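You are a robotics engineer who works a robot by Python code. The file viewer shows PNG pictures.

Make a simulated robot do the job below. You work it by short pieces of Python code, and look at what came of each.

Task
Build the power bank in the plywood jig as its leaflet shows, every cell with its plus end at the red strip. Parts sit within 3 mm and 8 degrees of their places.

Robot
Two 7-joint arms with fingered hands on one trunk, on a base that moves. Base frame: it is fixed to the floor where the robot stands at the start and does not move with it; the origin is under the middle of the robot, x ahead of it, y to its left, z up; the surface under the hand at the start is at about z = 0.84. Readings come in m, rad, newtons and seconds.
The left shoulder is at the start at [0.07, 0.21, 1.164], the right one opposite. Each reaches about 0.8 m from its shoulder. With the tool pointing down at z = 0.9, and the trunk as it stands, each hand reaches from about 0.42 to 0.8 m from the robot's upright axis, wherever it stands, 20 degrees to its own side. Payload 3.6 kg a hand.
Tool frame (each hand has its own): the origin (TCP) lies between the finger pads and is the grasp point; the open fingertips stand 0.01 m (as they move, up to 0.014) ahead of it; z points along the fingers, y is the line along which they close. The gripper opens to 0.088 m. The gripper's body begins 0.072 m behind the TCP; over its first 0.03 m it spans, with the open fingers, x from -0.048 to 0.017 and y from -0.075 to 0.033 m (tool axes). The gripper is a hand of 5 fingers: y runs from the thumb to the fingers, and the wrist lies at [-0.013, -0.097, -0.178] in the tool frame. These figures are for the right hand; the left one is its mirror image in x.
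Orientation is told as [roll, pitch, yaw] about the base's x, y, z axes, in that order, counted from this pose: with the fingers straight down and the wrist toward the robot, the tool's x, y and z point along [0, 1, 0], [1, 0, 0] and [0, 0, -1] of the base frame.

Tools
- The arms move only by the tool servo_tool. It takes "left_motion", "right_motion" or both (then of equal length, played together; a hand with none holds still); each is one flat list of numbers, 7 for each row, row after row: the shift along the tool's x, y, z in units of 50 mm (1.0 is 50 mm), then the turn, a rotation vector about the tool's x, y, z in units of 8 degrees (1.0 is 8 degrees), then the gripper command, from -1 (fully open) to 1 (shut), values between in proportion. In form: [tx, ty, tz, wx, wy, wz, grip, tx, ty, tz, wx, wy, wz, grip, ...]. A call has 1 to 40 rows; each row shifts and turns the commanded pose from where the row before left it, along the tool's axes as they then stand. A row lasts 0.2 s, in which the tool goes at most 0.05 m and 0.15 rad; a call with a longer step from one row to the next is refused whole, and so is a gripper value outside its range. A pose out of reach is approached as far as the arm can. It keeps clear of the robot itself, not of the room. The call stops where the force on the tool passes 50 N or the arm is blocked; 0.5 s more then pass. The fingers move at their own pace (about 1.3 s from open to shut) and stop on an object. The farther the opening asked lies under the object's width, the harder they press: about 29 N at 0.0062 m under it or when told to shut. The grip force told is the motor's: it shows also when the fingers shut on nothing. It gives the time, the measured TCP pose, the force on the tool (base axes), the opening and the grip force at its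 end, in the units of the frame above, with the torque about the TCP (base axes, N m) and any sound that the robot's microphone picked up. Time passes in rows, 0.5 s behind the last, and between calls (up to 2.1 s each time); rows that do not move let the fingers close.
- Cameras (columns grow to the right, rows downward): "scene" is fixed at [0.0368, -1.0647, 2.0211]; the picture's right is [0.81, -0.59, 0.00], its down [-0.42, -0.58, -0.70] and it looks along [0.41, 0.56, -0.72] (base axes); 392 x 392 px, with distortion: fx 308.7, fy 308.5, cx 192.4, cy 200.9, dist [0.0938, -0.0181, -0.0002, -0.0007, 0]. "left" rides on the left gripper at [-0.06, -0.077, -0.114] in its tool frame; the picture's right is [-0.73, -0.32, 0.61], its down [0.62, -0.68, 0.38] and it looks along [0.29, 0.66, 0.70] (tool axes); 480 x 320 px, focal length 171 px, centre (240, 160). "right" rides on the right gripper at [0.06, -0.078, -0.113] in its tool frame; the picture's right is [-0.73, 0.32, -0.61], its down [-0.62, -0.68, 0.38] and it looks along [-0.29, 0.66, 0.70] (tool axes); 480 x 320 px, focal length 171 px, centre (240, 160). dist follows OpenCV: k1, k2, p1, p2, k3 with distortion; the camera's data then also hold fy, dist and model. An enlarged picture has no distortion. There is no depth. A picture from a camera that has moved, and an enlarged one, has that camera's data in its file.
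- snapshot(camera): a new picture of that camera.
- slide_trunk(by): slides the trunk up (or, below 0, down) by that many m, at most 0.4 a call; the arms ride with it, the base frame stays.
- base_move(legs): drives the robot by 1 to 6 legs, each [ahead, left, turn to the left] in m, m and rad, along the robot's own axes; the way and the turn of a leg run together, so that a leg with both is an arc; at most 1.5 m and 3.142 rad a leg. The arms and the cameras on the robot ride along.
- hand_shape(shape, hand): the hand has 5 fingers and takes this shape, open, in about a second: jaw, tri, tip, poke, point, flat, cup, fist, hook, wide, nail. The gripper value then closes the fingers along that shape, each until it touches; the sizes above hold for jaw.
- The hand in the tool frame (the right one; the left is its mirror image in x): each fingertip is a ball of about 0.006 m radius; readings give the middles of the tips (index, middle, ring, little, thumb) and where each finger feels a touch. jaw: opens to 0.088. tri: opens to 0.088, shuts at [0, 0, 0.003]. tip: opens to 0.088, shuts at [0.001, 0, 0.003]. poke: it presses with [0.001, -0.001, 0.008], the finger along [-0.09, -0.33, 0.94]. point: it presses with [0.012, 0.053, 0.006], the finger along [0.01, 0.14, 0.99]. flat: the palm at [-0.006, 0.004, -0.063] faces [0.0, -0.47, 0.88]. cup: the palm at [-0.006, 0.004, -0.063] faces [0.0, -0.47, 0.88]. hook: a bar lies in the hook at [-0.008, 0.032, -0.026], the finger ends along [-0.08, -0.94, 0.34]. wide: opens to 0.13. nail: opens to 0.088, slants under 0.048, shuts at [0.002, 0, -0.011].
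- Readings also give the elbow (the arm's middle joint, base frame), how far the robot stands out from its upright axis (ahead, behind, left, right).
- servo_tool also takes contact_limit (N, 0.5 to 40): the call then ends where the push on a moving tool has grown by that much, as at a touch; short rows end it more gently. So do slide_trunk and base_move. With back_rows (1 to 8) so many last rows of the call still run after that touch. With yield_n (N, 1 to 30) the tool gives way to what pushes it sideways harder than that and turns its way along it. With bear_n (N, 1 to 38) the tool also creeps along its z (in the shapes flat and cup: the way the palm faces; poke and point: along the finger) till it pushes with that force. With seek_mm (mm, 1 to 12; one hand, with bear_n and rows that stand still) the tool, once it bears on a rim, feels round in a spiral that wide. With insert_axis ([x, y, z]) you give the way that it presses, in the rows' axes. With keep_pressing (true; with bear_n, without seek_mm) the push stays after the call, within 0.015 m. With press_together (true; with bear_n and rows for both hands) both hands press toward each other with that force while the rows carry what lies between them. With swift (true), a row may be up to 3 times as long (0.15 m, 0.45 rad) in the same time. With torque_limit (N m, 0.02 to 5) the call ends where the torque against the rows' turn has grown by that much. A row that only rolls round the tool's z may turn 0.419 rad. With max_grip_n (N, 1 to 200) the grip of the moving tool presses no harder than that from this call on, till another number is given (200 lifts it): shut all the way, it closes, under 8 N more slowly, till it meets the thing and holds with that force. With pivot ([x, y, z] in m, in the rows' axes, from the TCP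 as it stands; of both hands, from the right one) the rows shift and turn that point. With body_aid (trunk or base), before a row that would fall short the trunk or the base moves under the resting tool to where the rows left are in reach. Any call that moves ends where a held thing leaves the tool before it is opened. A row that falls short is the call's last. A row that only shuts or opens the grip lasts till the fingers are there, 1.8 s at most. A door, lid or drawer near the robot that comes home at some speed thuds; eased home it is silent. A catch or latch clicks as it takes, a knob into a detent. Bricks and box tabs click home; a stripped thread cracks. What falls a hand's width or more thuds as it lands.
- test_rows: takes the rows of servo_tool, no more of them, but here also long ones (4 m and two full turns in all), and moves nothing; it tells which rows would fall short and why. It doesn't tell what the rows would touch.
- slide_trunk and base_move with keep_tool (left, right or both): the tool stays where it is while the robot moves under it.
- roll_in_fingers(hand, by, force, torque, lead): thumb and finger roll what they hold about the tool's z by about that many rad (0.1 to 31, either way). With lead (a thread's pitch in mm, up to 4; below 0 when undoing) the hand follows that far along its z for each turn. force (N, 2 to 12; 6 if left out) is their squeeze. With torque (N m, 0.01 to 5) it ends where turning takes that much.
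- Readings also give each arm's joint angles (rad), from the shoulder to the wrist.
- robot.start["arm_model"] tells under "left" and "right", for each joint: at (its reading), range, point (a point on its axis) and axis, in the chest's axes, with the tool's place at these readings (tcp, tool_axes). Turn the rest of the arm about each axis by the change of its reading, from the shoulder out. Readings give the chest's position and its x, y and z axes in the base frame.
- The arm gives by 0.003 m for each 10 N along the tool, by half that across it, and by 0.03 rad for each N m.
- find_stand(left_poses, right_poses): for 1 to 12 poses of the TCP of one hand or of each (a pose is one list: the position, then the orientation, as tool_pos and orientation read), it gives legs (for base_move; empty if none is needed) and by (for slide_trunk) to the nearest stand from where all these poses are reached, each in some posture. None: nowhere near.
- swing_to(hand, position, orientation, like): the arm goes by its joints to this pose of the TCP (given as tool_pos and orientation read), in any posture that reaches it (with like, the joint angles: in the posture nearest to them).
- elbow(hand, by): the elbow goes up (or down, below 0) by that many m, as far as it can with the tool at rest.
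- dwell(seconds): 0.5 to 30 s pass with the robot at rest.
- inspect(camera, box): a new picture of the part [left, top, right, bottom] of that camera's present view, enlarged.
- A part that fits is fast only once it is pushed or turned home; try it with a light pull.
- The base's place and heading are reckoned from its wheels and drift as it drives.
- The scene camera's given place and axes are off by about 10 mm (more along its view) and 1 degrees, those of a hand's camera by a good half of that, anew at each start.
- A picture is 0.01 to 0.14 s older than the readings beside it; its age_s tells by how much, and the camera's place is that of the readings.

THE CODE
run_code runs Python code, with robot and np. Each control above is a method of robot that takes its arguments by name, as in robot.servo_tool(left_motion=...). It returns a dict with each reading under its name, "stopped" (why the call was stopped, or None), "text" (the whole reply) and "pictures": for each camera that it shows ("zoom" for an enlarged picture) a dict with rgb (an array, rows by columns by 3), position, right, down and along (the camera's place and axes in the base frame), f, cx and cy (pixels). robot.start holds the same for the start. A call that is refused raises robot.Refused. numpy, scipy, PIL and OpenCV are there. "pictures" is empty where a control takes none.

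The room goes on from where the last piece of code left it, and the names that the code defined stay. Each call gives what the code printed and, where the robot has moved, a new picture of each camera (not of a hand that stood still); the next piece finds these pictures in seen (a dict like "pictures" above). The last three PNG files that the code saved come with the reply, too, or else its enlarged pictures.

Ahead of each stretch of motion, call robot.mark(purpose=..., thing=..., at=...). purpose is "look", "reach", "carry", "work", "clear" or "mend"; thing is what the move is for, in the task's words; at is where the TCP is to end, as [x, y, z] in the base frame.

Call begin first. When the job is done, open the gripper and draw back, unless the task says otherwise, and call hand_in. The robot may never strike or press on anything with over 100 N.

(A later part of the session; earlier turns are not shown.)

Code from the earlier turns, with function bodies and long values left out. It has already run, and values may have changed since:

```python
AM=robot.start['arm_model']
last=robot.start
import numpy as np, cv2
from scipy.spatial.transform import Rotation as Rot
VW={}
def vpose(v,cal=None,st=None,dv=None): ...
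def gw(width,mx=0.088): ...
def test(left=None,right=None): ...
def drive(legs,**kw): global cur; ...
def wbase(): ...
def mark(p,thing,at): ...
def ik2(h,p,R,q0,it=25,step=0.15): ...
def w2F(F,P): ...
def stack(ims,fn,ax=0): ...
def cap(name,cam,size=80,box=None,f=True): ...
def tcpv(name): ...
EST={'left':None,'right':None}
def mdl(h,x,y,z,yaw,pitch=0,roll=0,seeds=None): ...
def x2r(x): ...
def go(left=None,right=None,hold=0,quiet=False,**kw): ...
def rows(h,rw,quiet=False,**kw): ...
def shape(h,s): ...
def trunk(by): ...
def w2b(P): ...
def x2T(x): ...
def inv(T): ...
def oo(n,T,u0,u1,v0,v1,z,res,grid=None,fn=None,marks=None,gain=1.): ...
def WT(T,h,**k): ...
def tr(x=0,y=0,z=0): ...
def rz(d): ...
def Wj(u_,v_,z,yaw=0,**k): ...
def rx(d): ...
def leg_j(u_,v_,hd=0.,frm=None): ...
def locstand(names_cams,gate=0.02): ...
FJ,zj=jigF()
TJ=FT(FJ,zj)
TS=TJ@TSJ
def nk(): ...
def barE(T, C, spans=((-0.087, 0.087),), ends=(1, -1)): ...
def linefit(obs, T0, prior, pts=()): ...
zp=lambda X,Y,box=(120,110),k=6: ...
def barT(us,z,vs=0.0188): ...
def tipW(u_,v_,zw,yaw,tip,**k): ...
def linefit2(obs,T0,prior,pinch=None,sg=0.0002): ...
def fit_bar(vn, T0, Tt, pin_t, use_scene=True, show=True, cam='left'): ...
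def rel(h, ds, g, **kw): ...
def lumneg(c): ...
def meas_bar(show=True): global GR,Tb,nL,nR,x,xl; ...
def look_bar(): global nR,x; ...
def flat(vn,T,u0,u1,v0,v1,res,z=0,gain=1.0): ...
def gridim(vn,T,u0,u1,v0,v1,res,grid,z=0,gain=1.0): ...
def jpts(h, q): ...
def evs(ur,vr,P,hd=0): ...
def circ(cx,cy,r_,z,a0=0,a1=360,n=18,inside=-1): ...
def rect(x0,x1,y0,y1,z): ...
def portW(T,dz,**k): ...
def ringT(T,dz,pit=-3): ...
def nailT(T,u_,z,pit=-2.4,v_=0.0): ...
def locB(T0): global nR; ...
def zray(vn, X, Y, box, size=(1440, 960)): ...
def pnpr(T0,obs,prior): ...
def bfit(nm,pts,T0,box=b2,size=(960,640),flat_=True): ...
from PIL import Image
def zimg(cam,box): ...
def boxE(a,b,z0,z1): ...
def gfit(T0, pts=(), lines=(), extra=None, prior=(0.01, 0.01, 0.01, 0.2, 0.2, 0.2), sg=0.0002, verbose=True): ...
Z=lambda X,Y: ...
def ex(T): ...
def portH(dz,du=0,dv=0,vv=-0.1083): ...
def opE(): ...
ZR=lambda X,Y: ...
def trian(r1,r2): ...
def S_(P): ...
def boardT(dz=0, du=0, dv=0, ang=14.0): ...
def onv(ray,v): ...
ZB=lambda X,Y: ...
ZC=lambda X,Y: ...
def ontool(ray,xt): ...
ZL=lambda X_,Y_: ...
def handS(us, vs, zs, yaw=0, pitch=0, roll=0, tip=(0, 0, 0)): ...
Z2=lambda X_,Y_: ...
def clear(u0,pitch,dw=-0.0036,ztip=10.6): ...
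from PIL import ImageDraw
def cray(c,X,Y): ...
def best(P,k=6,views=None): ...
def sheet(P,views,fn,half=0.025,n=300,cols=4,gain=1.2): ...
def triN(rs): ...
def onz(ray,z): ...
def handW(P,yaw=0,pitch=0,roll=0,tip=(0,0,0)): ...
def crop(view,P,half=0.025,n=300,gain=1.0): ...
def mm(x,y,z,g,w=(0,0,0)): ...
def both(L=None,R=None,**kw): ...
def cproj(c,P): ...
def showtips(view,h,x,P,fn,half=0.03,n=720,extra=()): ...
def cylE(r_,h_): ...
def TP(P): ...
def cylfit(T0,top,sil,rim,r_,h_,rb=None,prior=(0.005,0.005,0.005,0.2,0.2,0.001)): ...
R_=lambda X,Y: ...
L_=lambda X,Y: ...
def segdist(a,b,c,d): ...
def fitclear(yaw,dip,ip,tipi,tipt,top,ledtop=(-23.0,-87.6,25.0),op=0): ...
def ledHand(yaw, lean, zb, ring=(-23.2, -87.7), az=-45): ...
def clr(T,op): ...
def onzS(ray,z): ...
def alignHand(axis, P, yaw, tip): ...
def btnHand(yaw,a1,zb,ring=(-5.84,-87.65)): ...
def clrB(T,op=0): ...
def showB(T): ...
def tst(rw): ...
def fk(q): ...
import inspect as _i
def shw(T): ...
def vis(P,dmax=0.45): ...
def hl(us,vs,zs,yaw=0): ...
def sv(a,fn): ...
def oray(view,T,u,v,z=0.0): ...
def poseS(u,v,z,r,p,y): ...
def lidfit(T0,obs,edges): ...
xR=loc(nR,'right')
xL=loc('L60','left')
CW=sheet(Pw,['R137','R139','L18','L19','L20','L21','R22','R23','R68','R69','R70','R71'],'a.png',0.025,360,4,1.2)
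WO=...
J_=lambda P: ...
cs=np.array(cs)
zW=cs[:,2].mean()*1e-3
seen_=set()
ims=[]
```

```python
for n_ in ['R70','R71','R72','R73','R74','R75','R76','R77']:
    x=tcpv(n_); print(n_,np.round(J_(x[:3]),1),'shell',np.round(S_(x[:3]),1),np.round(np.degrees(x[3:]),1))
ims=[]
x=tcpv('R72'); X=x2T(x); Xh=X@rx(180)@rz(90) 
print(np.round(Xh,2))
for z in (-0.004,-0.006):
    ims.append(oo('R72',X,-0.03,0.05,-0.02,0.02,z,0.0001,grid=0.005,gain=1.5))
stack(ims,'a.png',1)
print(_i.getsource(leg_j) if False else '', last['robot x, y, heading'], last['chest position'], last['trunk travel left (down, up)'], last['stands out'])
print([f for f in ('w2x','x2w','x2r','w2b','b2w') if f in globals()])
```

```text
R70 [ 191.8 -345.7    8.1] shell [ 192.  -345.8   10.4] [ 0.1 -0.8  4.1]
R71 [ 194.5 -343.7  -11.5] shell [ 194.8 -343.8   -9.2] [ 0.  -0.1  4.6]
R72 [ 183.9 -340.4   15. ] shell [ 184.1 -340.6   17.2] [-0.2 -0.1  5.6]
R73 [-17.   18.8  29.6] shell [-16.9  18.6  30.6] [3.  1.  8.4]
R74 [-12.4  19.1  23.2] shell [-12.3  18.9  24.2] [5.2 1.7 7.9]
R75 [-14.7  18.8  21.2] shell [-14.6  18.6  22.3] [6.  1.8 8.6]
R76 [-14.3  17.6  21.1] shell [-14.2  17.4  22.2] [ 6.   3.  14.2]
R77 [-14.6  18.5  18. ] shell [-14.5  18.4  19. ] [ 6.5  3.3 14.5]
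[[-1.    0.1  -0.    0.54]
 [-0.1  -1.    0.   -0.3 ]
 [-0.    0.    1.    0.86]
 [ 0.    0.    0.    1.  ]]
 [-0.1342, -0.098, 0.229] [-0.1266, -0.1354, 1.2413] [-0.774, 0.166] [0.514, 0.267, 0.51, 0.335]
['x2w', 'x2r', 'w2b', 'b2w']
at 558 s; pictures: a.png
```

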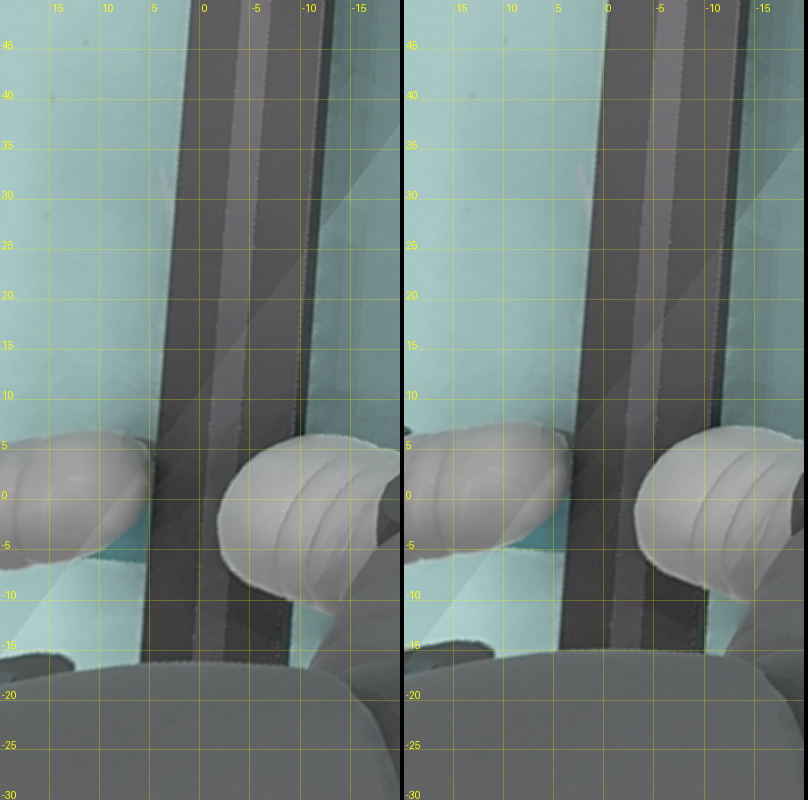

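```python
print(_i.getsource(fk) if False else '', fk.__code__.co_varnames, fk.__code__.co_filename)
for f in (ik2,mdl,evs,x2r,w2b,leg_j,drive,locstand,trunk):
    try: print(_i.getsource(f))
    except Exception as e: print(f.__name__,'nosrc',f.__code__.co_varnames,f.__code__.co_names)
am=robot.start['arm_model']['right']; print({k:np.round(np.array(v),3).tolist() if k!='slides' else v for k,v in am.items()})
```

```text
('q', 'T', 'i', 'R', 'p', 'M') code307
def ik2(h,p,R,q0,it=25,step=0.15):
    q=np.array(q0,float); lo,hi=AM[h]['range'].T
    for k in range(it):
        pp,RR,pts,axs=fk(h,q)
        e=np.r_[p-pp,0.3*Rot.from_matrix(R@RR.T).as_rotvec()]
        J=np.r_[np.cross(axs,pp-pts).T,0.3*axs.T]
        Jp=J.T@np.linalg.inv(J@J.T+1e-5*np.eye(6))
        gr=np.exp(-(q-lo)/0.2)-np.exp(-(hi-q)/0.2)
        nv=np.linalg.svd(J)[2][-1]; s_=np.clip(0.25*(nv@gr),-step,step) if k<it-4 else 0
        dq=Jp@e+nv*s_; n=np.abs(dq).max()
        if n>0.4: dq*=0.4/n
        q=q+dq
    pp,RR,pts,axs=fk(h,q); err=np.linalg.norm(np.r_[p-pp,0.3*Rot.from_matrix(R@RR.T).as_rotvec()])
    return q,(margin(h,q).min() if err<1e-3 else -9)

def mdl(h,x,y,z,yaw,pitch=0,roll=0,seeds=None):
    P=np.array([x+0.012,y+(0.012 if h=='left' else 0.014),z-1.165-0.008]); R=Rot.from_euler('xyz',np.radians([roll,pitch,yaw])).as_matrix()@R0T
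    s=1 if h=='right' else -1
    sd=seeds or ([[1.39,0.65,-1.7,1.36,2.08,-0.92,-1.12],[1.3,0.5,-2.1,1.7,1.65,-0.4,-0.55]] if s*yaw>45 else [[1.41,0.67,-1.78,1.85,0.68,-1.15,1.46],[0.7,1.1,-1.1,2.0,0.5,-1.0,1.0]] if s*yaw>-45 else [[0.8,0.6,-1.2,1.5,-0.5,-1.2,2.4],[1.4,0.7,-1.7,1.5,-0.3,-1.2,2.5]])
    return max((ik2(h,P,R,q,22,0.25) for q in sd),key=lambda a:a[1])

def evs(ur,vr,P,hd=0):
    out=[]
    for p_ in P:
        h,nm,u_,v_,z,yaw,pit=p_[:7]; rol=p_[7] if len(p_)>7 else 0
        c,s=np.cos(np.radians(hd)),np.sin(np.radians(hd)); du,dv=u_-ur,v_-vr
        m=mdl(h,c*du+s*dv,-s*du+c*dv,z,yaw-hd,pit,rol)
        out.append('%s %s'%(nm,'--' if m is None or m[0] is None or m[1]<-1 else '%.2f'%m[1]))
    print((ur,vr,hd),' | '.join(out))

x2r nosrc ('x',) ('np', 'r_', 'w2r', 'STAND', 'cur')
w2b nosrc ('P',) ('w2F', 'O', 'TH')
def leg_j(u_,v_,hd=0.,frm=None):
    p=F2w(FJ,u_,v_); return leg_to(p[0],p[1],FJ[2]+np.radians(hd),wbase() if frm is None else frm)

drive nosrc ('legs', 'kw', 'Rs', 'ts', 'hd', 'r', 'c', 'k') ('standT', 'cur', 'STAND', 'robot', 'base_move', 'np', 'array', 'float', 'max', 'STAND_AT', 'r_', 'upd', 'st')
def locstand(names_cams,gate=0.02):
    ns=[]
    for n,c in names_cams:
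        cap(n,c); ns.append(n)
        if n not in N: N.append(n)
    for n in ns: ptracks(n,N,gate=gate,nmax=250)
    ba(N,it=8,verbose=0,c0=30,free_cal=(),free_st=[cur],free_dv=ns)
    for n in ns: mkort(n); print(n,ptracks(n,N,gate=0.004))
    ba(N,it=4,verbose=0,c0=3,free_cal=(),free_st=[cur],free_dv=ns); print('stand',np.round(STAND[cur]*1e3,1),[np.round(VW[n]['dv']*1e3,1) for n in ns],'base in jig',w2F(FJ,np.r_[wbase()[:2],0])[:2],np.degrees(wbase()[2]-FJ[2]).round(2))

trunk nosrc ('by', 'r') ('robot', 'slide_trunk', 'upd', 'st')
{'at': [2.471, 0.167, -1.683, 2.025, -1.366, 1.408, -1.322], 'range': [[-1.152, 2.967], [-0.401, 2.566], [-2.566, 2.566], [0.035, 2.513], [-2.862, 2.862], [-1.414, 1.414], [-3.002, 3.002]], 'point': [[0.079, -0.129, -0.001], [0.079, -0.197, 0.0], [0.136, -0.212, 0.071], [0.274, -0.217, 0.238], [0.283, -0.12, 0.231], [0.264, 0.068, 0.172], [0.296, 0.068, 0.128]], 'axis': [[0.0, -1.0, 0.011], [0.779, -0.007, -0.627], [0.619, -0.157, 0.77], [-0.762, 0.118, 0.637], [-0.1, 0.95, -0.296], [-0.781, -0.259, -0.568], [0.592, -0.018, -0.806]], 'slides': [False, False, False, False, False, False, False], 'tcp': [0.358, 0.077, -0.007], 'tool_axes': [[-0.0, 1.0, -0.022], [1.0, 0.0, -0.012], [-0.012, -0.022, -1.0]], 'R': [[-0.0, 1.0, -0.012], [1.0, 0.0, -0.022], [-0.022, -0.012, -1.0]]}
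at 558 s; pictures: none, as the robot has not moved
```

```python
fk1=fk
def fk(h,q):
    A=AM[h]; R=np.eye(3); t=np.zeros(3); pts=[]; axs=[]
    for i in range(7):
        p0=np.array(A['point'][i]); a0=np.array(A['axis'][i]); a0=a0/np.linalg.norm(a0)
        pts.append(R@p0+t); axs.append(R@a0)
        Ri=Rot.from_rotvec(a0*(q[i]-A['at'][i])).as_matrix()
        t=R@(p0-Ri@p0)+t; R=R@Ri
    return R@np.array(A['tcp'])+t, R@np.array(A['R']), np.array(pts), np.array(axs)
q=last['right_joint angles']; pp,RR,_,_=fk('right',q)
Rc=np.array(last['chest axes']).T; print(Rc@pp+np.array(last['chest position']), last['right_tool_pos'])
def ev2(ur,vr,hd,ch,P,seed=None):
    out=[]
    for nm,u_,v_,z,yaw,pit in P:
        c,s=np.cos(np.radians(hd)),np.sin(np.radians(hd)); du,dv=u_-ur,v_-vr
        q_,m=mdl('right',c*du+s*dv,-s*du+c*dv,z-(ch-1.165),yaw-hd,pit,0)
        out.append('%s %s'%(nm,'--' if m<-1 else '%.2f (el %.2f)'%(m,q_[3])))
    print((ur,vr,hd,ch),' | '.join(out))
print(w2F(FJ,np.r_[wbase()[:2],0])[:2],np.degrees(wbase()[2]-FJ[2]))
PP=[('disp',0.262,-0.284,0.854,-18,0),('dplace',0.017,-0.088,0.887,0,0),('lid',0,0.008,0.885,0,0)]
ev2(-0.448,-0.0075,0,1.237,PP)
PP=[('pick',0.3395,-0.3156,0.844,0,0),('hov',0.018,-0.088,0.885,0,0),('place',0.018,-0.088,0.868,0,0)]
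for ur,vr,hd,ch in [(-0.448,-0.0075,0,1.237),(-0.448,-0.0075,0,1.15),(-0.448,-0.0075,0,1.05),(-0.448,-0.0075,0,1.0),(-0.39,-0.0075,0,1.237),(-0.39,-0.0075,0,1.15),(-0.37,-0.0075,0,1.237),(-0.35,-0.0075,0,1.237),(-0.35,-0.0075,0,1.33),(-0.35,0.05,0,1.237),(-0.35,0.1,0,1.237),(-0.37,-0.0075,0,1.36),(-0.39,-0.0075,0,1.36)]:
    ev2(ur,vr,hd,ch,PP)
```

```text
[0.3024 0.0252 0.8806] [0.2989, 0.0151, 0.885]
[-0.4479 -0.0075] 0.0021450003685503424
(-0.448, -0.0075, 0, 1.237) disp 0.55 (el 0.58) | dplace 0.20 (el 2.01) | lid 0.18 (el 1.88)
(-0.448, -0.0075, 0, 1.237) pick -- | hov 0.20 (el 2.00) | place 0.21 (el 1.96)
(-0.448, -0.0075, 0, 1.15) pick -- | hov 0.22 (el 2.14) | place 0.21 (el 2.12)
(-0.448, -0.0075, 0, 1.05) pick -- | hov 0.28 (el 2.19) | place 0.27 (el 2.19)
(-0.448, -0.0075, 0, 1.0) pick -- | hov 0.29 (el 2.18) | place 0.29 (el 2.19)
(-0.39, -0.0075, 0, 1.237) pick -- | hov 0.10 (el 2.19) | place 0.10 (el 2.15)
(-0.39, -0.0075, 0, 1.15) pick 0.49 (el 0.53) | hov 0.17 (el 2.34) | place 0.15 (el 2.32)
(-0.37, -0.0075, 0, 1.237) pick 0.26 (el 0.30) | hov 0.06 (el 2.24) | place 0.05 (el 2.20)
(-0.35, -0.0075, 0, 1.237) pick 0.66 (el 0.70) | hov 0.03 (el 2.30) | place 0.01 (el 2.26)
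(-0.35, -0.0075, 0, 1.33) pick -- | hov 0.05 (el 2.04) | place 0.09 (el 1.99)
(-0.35, 0.05, 0, 1.237) pick 0.43 (el 0.46) | hov 0.04 (el 2.37) | place 0.05 (el 2.32)
(-0.35, 0.1, 0, 1.237) pick -- | hov 0.12 (el 2.39) | place 0.17 (el 2.35)
(-0.37, -0.0075, 0, 1.36) pick -- | hov 0.15 (el 1.89) | place 0.19 (el 1.83)
(-0.39, -0.0075, 0, 1.36) pick -- | hov 0.19 (el 1.84) | place 0.22 (el 1.78)
at 558 s; pictures: none, as the robot has not moved
```

```python
Pt=(TJ@np.array([0.385,-0.35,0.005,1]))[:3]
CT=sheet(Pt,['R137','L19','R22','R68','R127','R69'],'a.png',0.05,420,3,1.2)
```

```text
at 558 s; pictures: a.png
```

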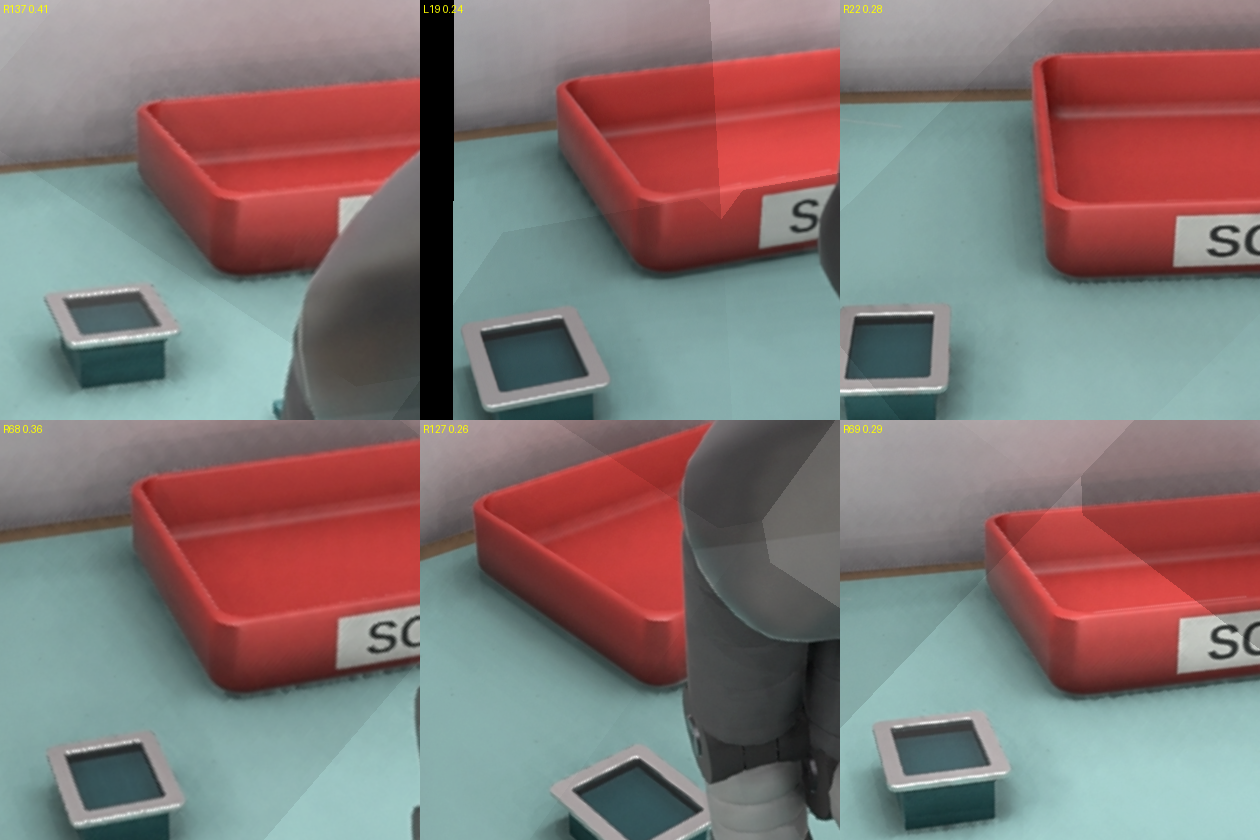

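```python
p,e=triN([cray(CT['R137'],228,197),cray(CT['L19'],228,199),cray(CT['R22'],219,207),cray(CT['R68'],227,205),cray(CT['R69'],225,197)]); print(J_(p),e)
EST['right']=xR.copy(); EST['left']=xL.copy()
uvR=J_(xR[:3])*1e-3; print(uvR, J_(xL[:3]))
QR=[Wj(uvR[0],uvR[1],0.905,0.5,g=1,v=0.012,b=0.01),Wj(0.06,-0.10,0.915,0,g=gw(0.034),v=0.04,b=0.03),Wj(0.2395,-0.3156,0.885,0,g=gw(0.034),v=0.04)]
QL=[Wj(0.012,0.172,0.945,-60,g=gw(0.012),v=0.008,b=0.01),Wj(0.045,0.05,0.942,-50,g=gw(0.012),v=0.018)]
r=test(left=QL,right=QR)
print(leg_j(-0.348,-0.0075,0))
```

```text
[ 376.5558 -351.6553   11.2764] [0.42 0.45 0.12 0.29 0.33]
[0.0002 0.0051 0.0357] [  8.5828 173.9284  73.2434]
rows 14 every row is in reach
left fingertips at the last pose, as now bent (base frame): [[0.341, 0.063, 0.94], [0.335, 0.079, 0.983], [0.341, 0.092, 0.989], [0.346, 0.1, 0.994], [0.323, 0.079, 0.941]]
right fingertips at the last pose, as now bent (base frame): [[0.608, -0.235, 0.88], [0.609, -0.249, 0.881], [0.614, -0.263, 0.884], [0.619, -0.275, 0.894], [0.602, -0.243, 0.882]]
[0.09994873258063153, 1.5020320099139173e-05, -3.74373188876953e-05]
at 558 s; pictures: scene
```

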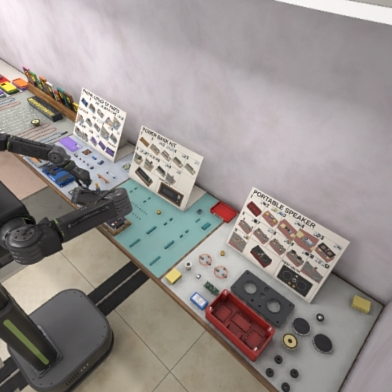

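```python
QR=[Wj(uvR[0],uvR[1],0.905,0.5,g=1,v=0.012,b=0.01),Wj(0.06,-0.10,0.915,0,g=-1,v=0.04,b=0.03),Wj(0.2395,-0.3156,0.880,0,g=-1,v=0.04)]
TWn=TJ@tr(0.3395,-0.3156,0.0019)
mark('reach','window',(TWn@np.array([0,0,-0.0067,1]))[:3])
go(left=QL,right=QR)
shape('right','nail')
drive([leg_j(-0.348,-0.0075,0)])
nR='R%d'%nk(); locstand([(nR,'right'),('L61','left')])
xR=tcpv(nR); xL=tcpv('L61'); print(J_(xR[:3]),np.degrees(xR[3:]),J_(xL[:3]))
WE=boxE(0.014,0.012,-0.0013,0)+rect(-0.0105,0.0105,-0.0085,0.0085,0)
cR=showtips(nR,'right',xR,TWn[:3,3],'a.png',0.04,800,extra=[(TWn,WE)])
print(last['right_joint angles'],last['right_fingertips'])
```

```text
stopped: None | t 562.3 ["left joints allow a turn about the tool's z of: [1.92, -2.618]", "right joints allow a turn about the tool's z of: [0.0, 0.0]"]
  left [0.333  0.0573 0.9422] [  0.    -0.17 -39.38] F [-0.4, 0.9, -0.4] T [0.02, -0.03, -0.01] w 0.0121 gf 0.0 mrg 0.60 
  right [ 0.5953 -0.2651  0.8746] [ 0.17  0.34 11.5 ] F [-0.5, 0.4, -0.2] T [-0.02, 0.05, 0.03] w 0.0804 gf 0.1 mrg 0.47 
  err mm/deg left [-0.8   0.74  0.2   0.   -0.17  0.15]
  err mm/deg right [ 3.79  2.54 -5.4   0.17  0.34  1.03]
stopped: None | t 565.1 []
  left [0.4327 0.0768 0.943 ] [  0.17  -0.34 -39.49] F [0.5, 0.3, -0.5] T [-0.02, -0.01, -0.03] w 0.0121 gf 0.0 mrg 0.60 
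  right [ 0.6936 -0.2475  0.8755] [ 0.17  0.06 11.21] F [0.3, 0.0, -0.9] T [-0.01, 0.02, -0.04] w 0.0827 gf 0.1 mrg 0.48 
R145 (2, 4)
L61 (106, 757)
stand [ -4.6   3.8 -47.9] [array([ 0.2,  0.2, -0.2,  0.2, -0.2, -0.3]), array([-0.2, -0.2,  0.9, -1.2, -1.6, -0.9])] base in jig [-0.3499 -0.0091] 0.14
[ 344.1725 -316.1393   26.4823] [ 0.1621  0.1449 11.0869] [146.0036  50.4513  94.1076]
[1.468, 0.546, -2.087, 0.935, 1.386, -0.499, 0.668] [[-0.0006, 0.0492, 0.0016], [-0.0084, -0.0025, -0.0393], [-0.021, -0.0065, -0.0464], [-0.0308, -0.0069, -0.052], [0.0001, -0.0498, 0.0012]]
at 565 s; pictures: scene, right, left, a.png
```

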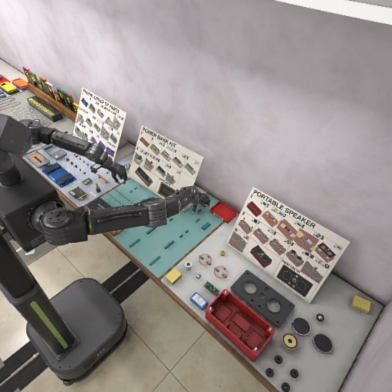

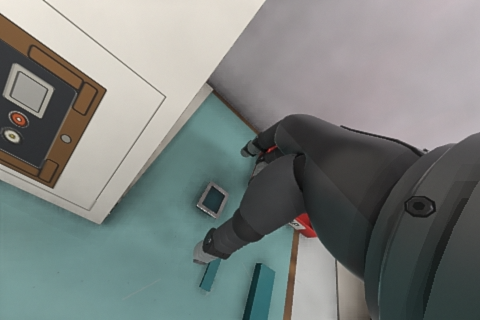

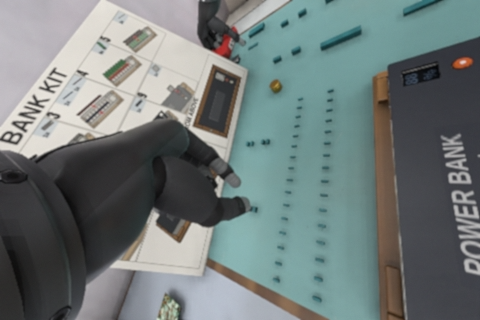

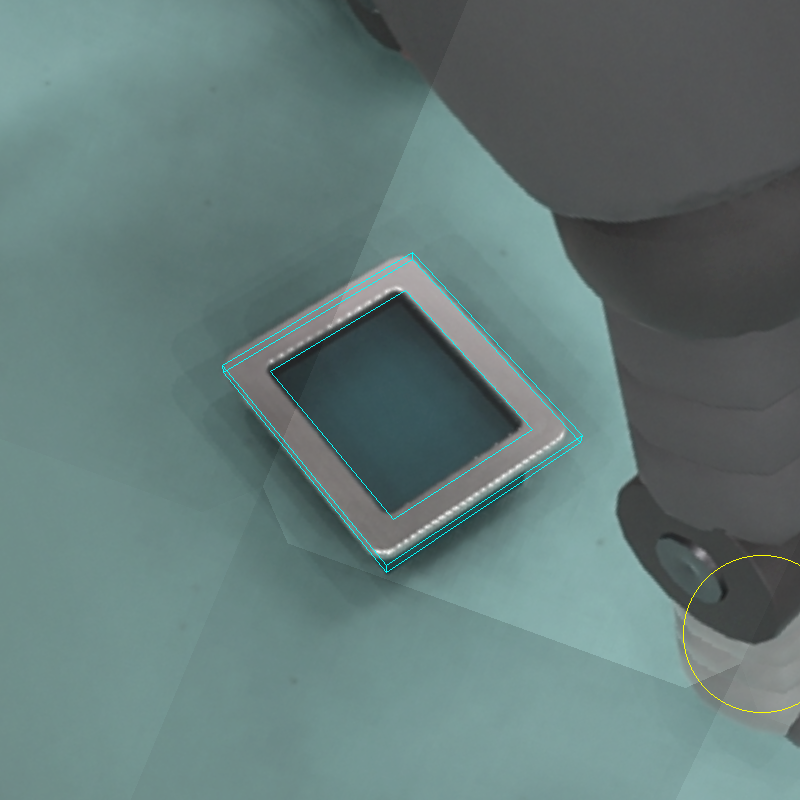

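```python
def winfit(T0,obs,prior=(0.01,0.01,0.001,0.01,0.01,0.1)):
    # obs: list of (ray, key)
    K={'FL':(0.0105,0.0085,0),'FR':(0.0105,-0.0085,0),'NR':(-0.0105,-0.0085,0),'NL':(-0.0105,0.0085,0)}
    return gfit(T0,[(r_,K[k]) for r_,k in obs],prior=prior)
a=oo(nR,TWn,-0.02,0.02,-0.02,0.02,0.0,0.00005,grid=0.005,gain=1.3); sv(a,'b.png')
EST['right']=xR.copy()
Tg=handW((TWn@np.array([0.0004,0.0,0.004,1]))[:3],0)
go(right=[WT(Tg,'right',g=gw(0.032),v=0.004)],hold=2,max_grip_n=5,contact_limit=3)
nR='R%d'%nk(); cap(nR,'right'); xR=tcpv(nR); print(J_(xR[:3]),np.degrees(xR[3:]),last['right_fingertips'])
a=oo(nR,TWn,-0.03,0.03,-0.02,0.02,0.0,0.00006,grid=0.005,gain=1.3); sv(a,'c.png')
cR=showtips(nR,'right',xR,TWn[:3,3],'a.png',0.04,800,extra=[(TWn,WE)])
```

```text
stopped: None | t 568.6 ['right_mean force: [-0.36, 0.17, 0.09]', "right joints allow a turn about the tool's z of: [0.0, 0.0]"]
  right [ 0.688  -0.248   0.8569] [ 0.06  0.11 10.66] F [-0.3, 0.3, 0.0] T [-0.01, 0.01, -0.01] w 0.0325 gf 0.1 mrg 0.47 
  err mm/deg right [-2.23  1.39  2.2   0.06  0.11  0.2 ]
[ 338.53   -314.7434    8.1521] [ 0.1955  0.1972 10.688 ] [[0.0005, 0.0217, -0.0114], [-0.0078, -0.0027, -0.0398], [-0.021, -0.0065, -0.0464], [-0.0308, -0.0069, -0.052], [0.0009, -0.0227, -0.0111]]
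at 569 s; pictures: scene, right, b.png, c.png, a.png
```

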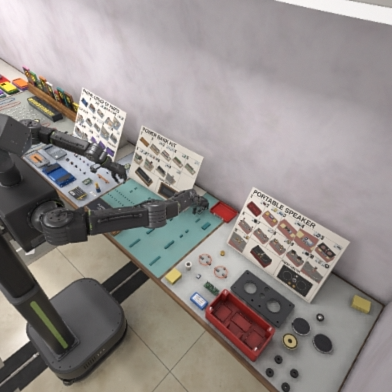

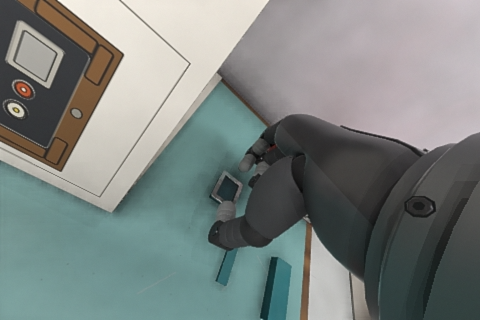

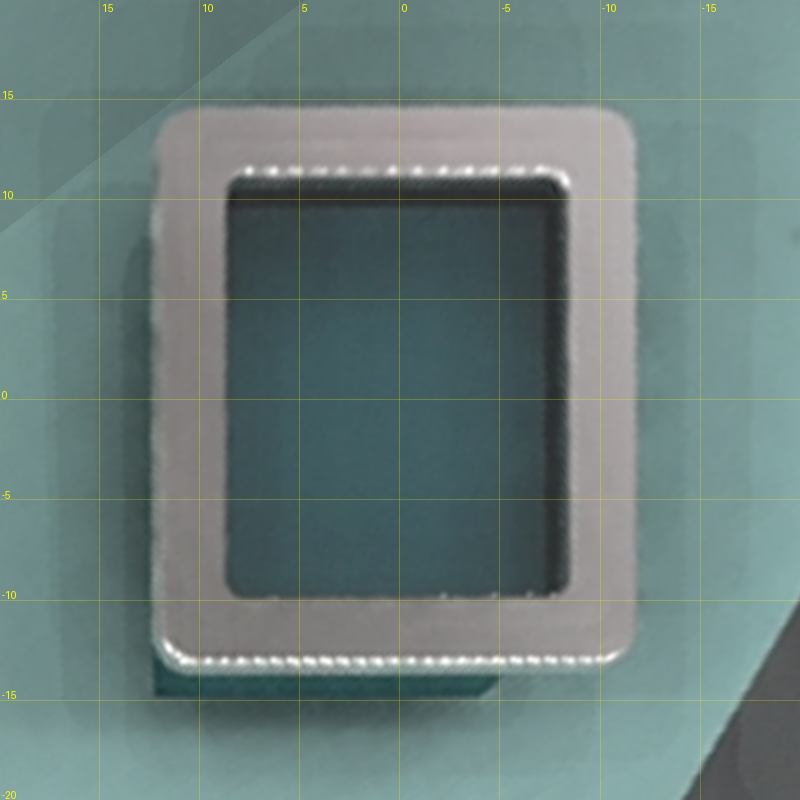

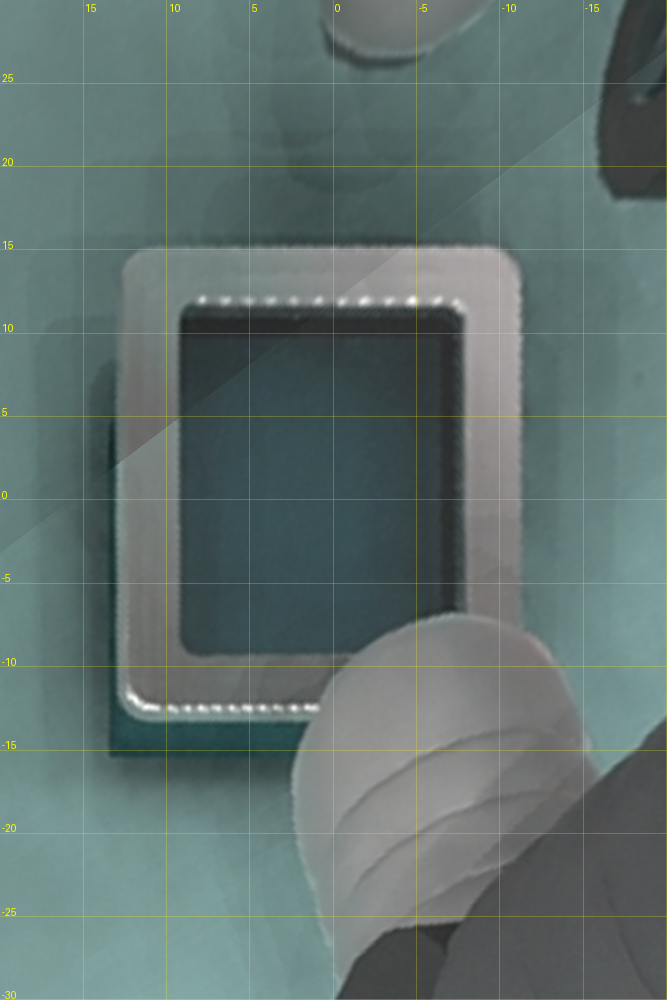

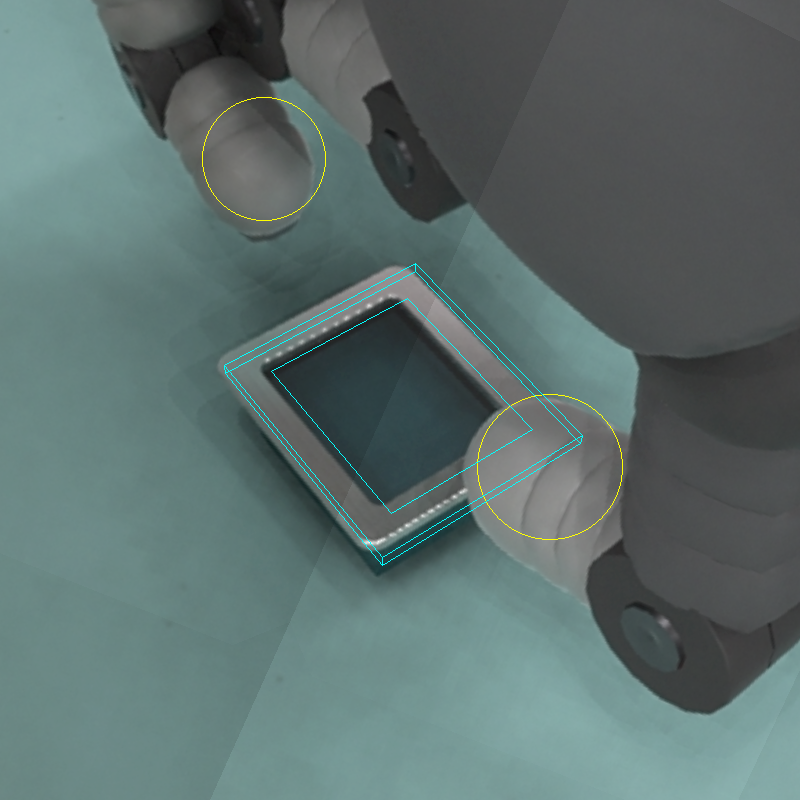

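```python
g0=gw(0.032)
rows('right',[mm(-1.0,2.2,4,g0),mm(0,0,4,g0),mm(0,0,3,g0),mm(0,0,1.7,g0),mm(0,0,0,g0)],contact_limit=3)
nR='R%d'%nk(); cap(nR,'right'); xR=tcpv(nR); print(J_(xR[:3]),np.degrees(xR[3:]),last['right_fingertips'])
a=oo(nR,TWn,-0.03,0.03,-0.02,0.02,0.0,0.00005,grid=0.005,gain=1.5); sv(a,'c.png')
cR=showtips(nR,'right',xR,TWn[:3,3],'a.png',0.035,900)
print(inv(TWn)@np.r_[vpose(VW[nR])[1],1], inv(TWn)@np.r_[xR[:3],1])
```

```text
stopped: None | t 570.0 ["right joints allow a turn about the tool's z of: [0.0, 0.0]"]
  right [ 0.6908 -0.2503  0.8441] [ 0.06  0.17 10.78] F [-0.3, 0.5, 0.5] T [0.01, -0.01, 0.0] w 0.0325 gf 0.1 mrg 0.49 
[ 339.2196 -316.0497   -3.6246] [ 0.0647  0.2012 10.8434] [[0.0005, 0.0217, -0.0114], [-0.0078, -0.0027, -0.0398], [-0.021, -0.0065, -0.0464], [-0.0308, -0.0069, -0.052], [0.0009, -0.0227, -0.0111]]
[-0.0744  0.0522  0.1093  1.    ] [-0.0003 -0.0004 -0.0055  1.    ]
at 570 s; pictures: scene, right, c.png, a.png
```

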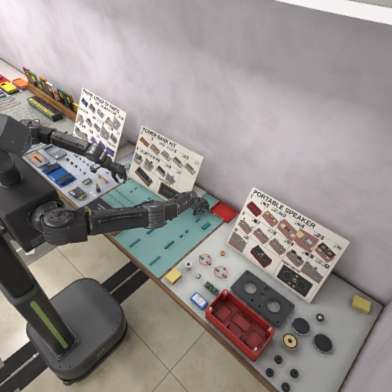

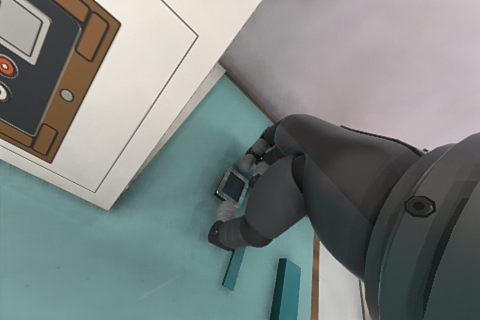

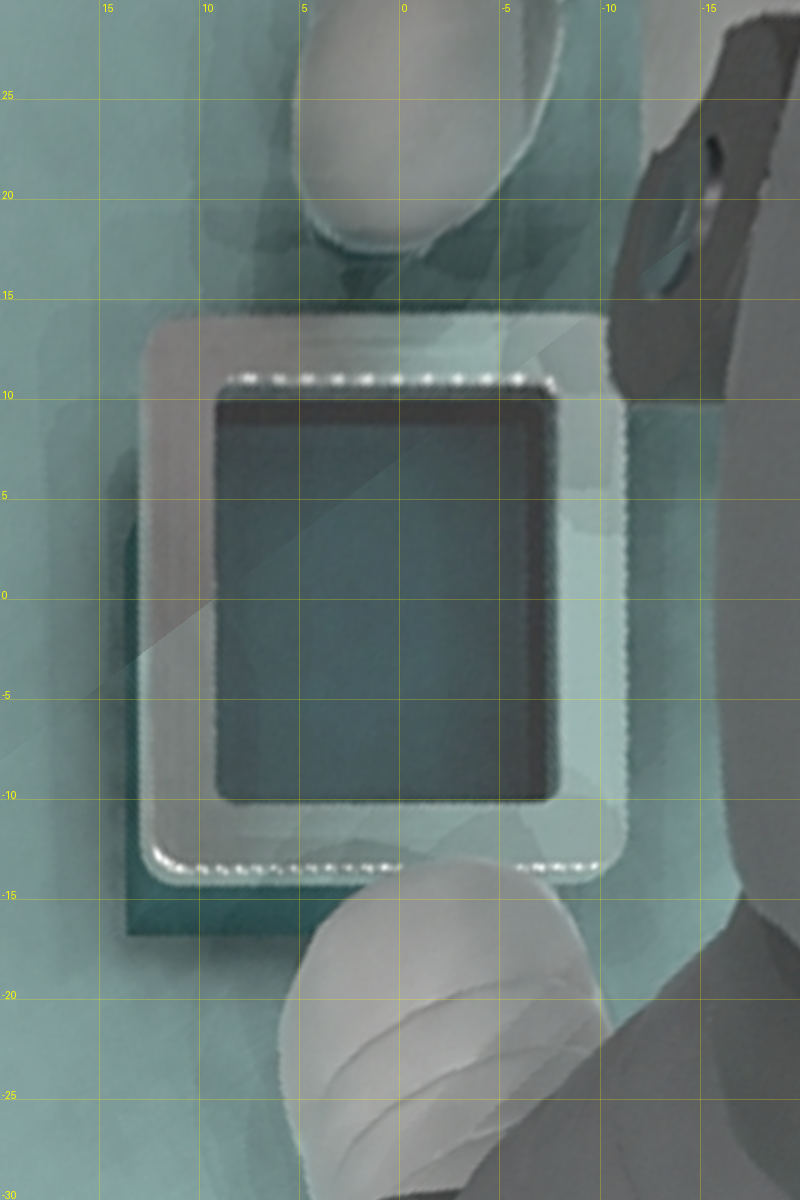

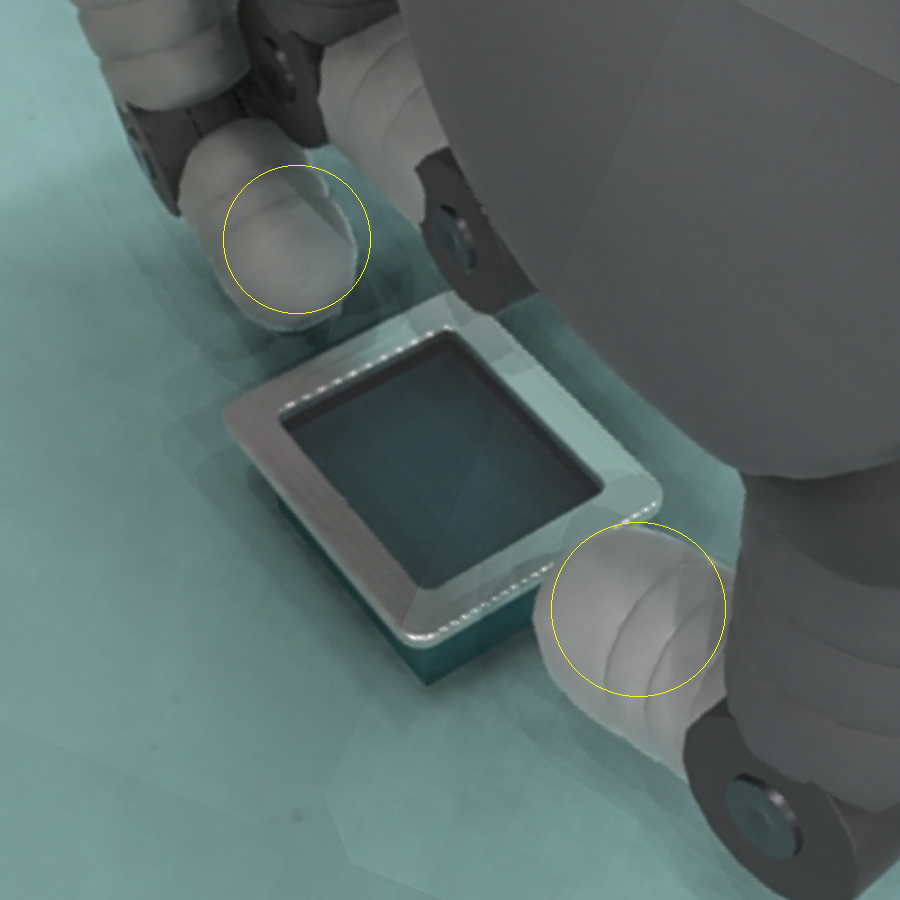

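```python
rows('right',[mm(0,0.7,1.0,g0),mm(0,0,0,g0),mm(0,0,0,1)],max_grip_n=4)
nR='R%d'%nk(); cap(nR,'right'); xR=tcpv(nR); print(J_(xR[:3]),np.degrees(xR[3:]),last['right_fingertips'])
a=oo(nR,TWn,-0.03,0.03,-0.02,0.02,0.0,0.00005,grid=0.005,gain=1.5); sv(a,'c.png')
cR=showtips(nR,'right',xR,TWn[:3,3],'a.png',0.035,900)
print(inv(TWn)@np.r_[vpose(VW[nR])[1],1], inv(TWn)@np.r_[xR[:3],1])
```

```text
stopped: None | t 572.0 ['right_mean force: [0.02, 0.01, 0.73]', 'right_touch: [[0.0023, 0.0126, -0.0079], -, -, -, [0.001, -0.0154, -0.0082]]', "right joints allow a turn about the tool's z of: [0.0, 0.0]"]
  right [ 0.6916 -0.2514  0.8444] [ 0.06  0.11 10.78] F [-0.1, -0.9, 1.3] T [0.01, -0.01, -0.01] w 0.0231 gf 4.1 mrg 0.49 
[ 339.9048 -318.5881   -4.181 ] [-0.0043  0.1475 10.7084] [[0.0019, 0.0165, -0.0107], [-0.007, -0.0032, -0.0452], [-0.0209, -0.0067, -0.0512], [-0.0308, -0.0078, -0.056], [0.001, -0.0197, -0.0127]]
[-0.0737  0.05    0.1086  1.    ] [ 0.0004 -0.003  -0.0061  1.    ]
at 572 s; pictures: scene, right, c.png, a.png
```

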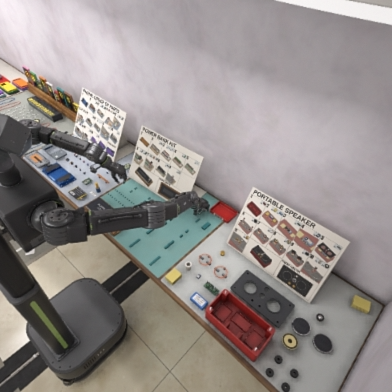

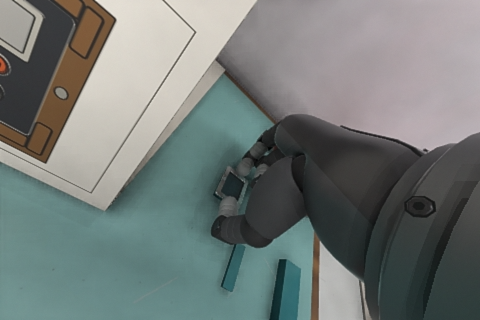

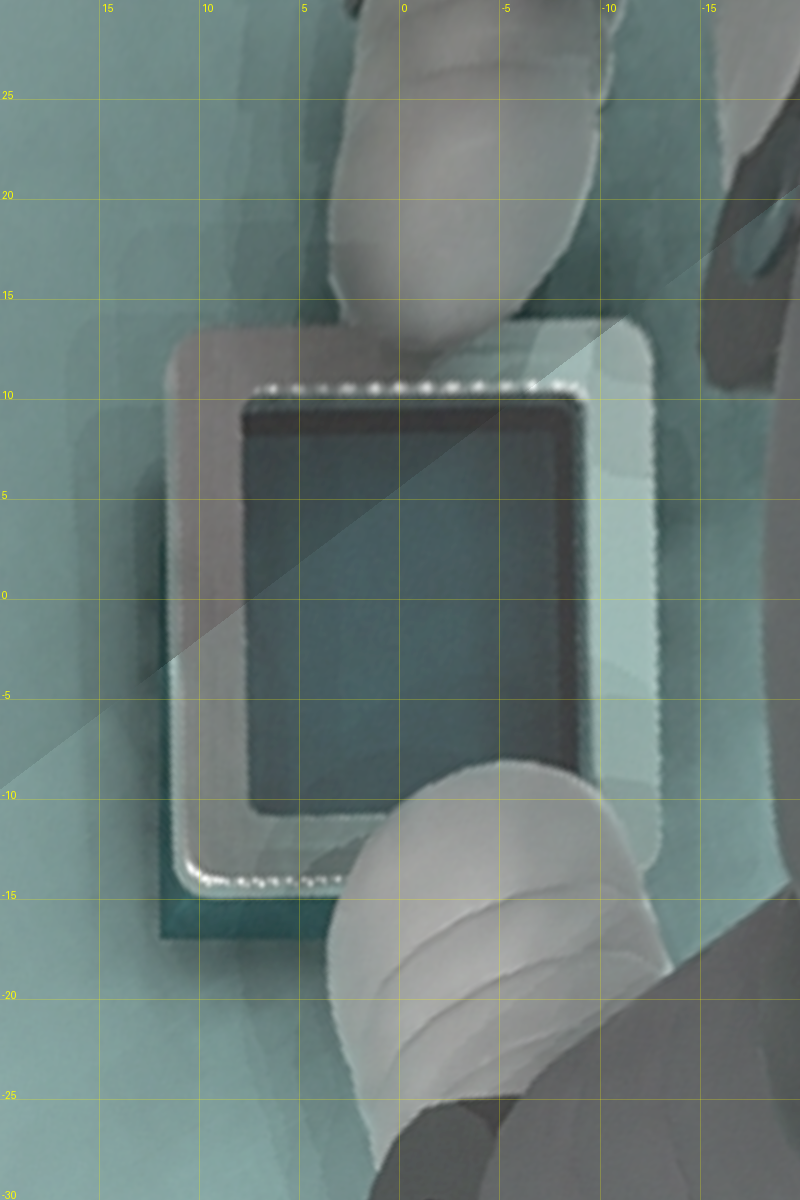

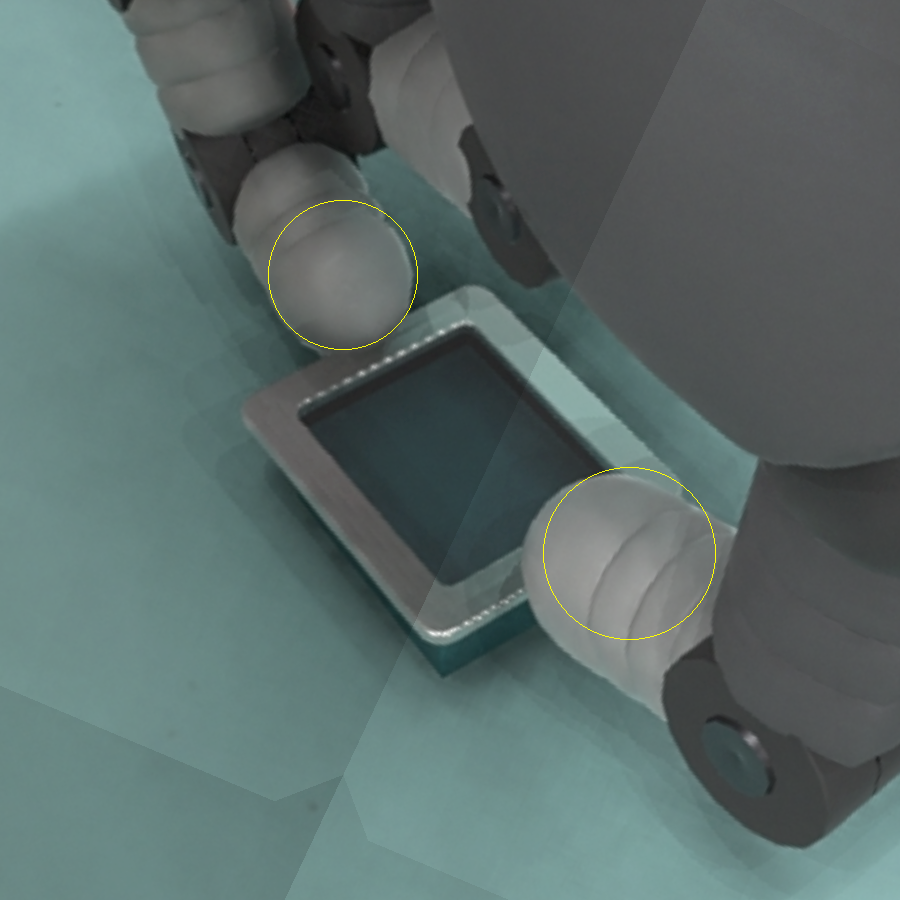

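```python
mark('carry','window',(TS@np.array([0.0185,-0.0885,0.022,1]))[:3])
rows('right',[mm(0,0,-4,1),mm(0,0,-8,1),mm(0,0,-8,1),mm(0,-4,-10,1),mm(0,-8,-8,1),mm(0,0,0,1)])
nR='R%d'%nk(); cap(nR,'right'); xR=tcpv(nR); print(J_(xR[:3]),np.degrees(xR[3:]),last['right_fingertips'])
def HF(x): return x2T(x)@np.array([[0,1,0,0],[1,0,0,0],[0,0,-1,0],[0,0,0,1.]])
TH_w=inv(x2T(xR))@HF(xR)@tr(-0.0013,0.0015,0.0077)
Tw=x2T(xR)@TH_w
a=oo(nR,Tw,-0.03,0.03,-0.02,0.02,0.0,0.00005,grid=0.005,gain=1.5); sv(a,'c.png')
cR=showtips(nR,'right',xR,Tw[:3,3],'a.png',0.035,900,extra=[(Tw,WE)])
```

```text
stopped: None | t 573.6 ['right_touch: [[0.0014, 0.0141, -0.0072], -, -, -, [0.0042, -0.0145, -0.007]]', "right joints allow a turn about the tool's z of: [1.222, 0.0]"]
  right [ 0.6784 -0.2521  0.8809] [ 0.   -0.06 10.61] F [-0.1, 0.0, 0.0] T [0.01, -0.02, -0.02] w 0.0217 gf 3.7 mrg 0.49 
[ 328.9638 -315.7152   32.3094] [-0.0254 -0.1237 10.6543] [[0.0015, 0.0163, -0.0111], [-0.007, -0.0014, -0.0454], [-0.0211, -0.0049, -0.0539], [-0.0315, -0.006, -0.0569], [0.0018, -0.0167, -0.0119]]
at 574 s; pictures: scene, right, c.png, a.png
```

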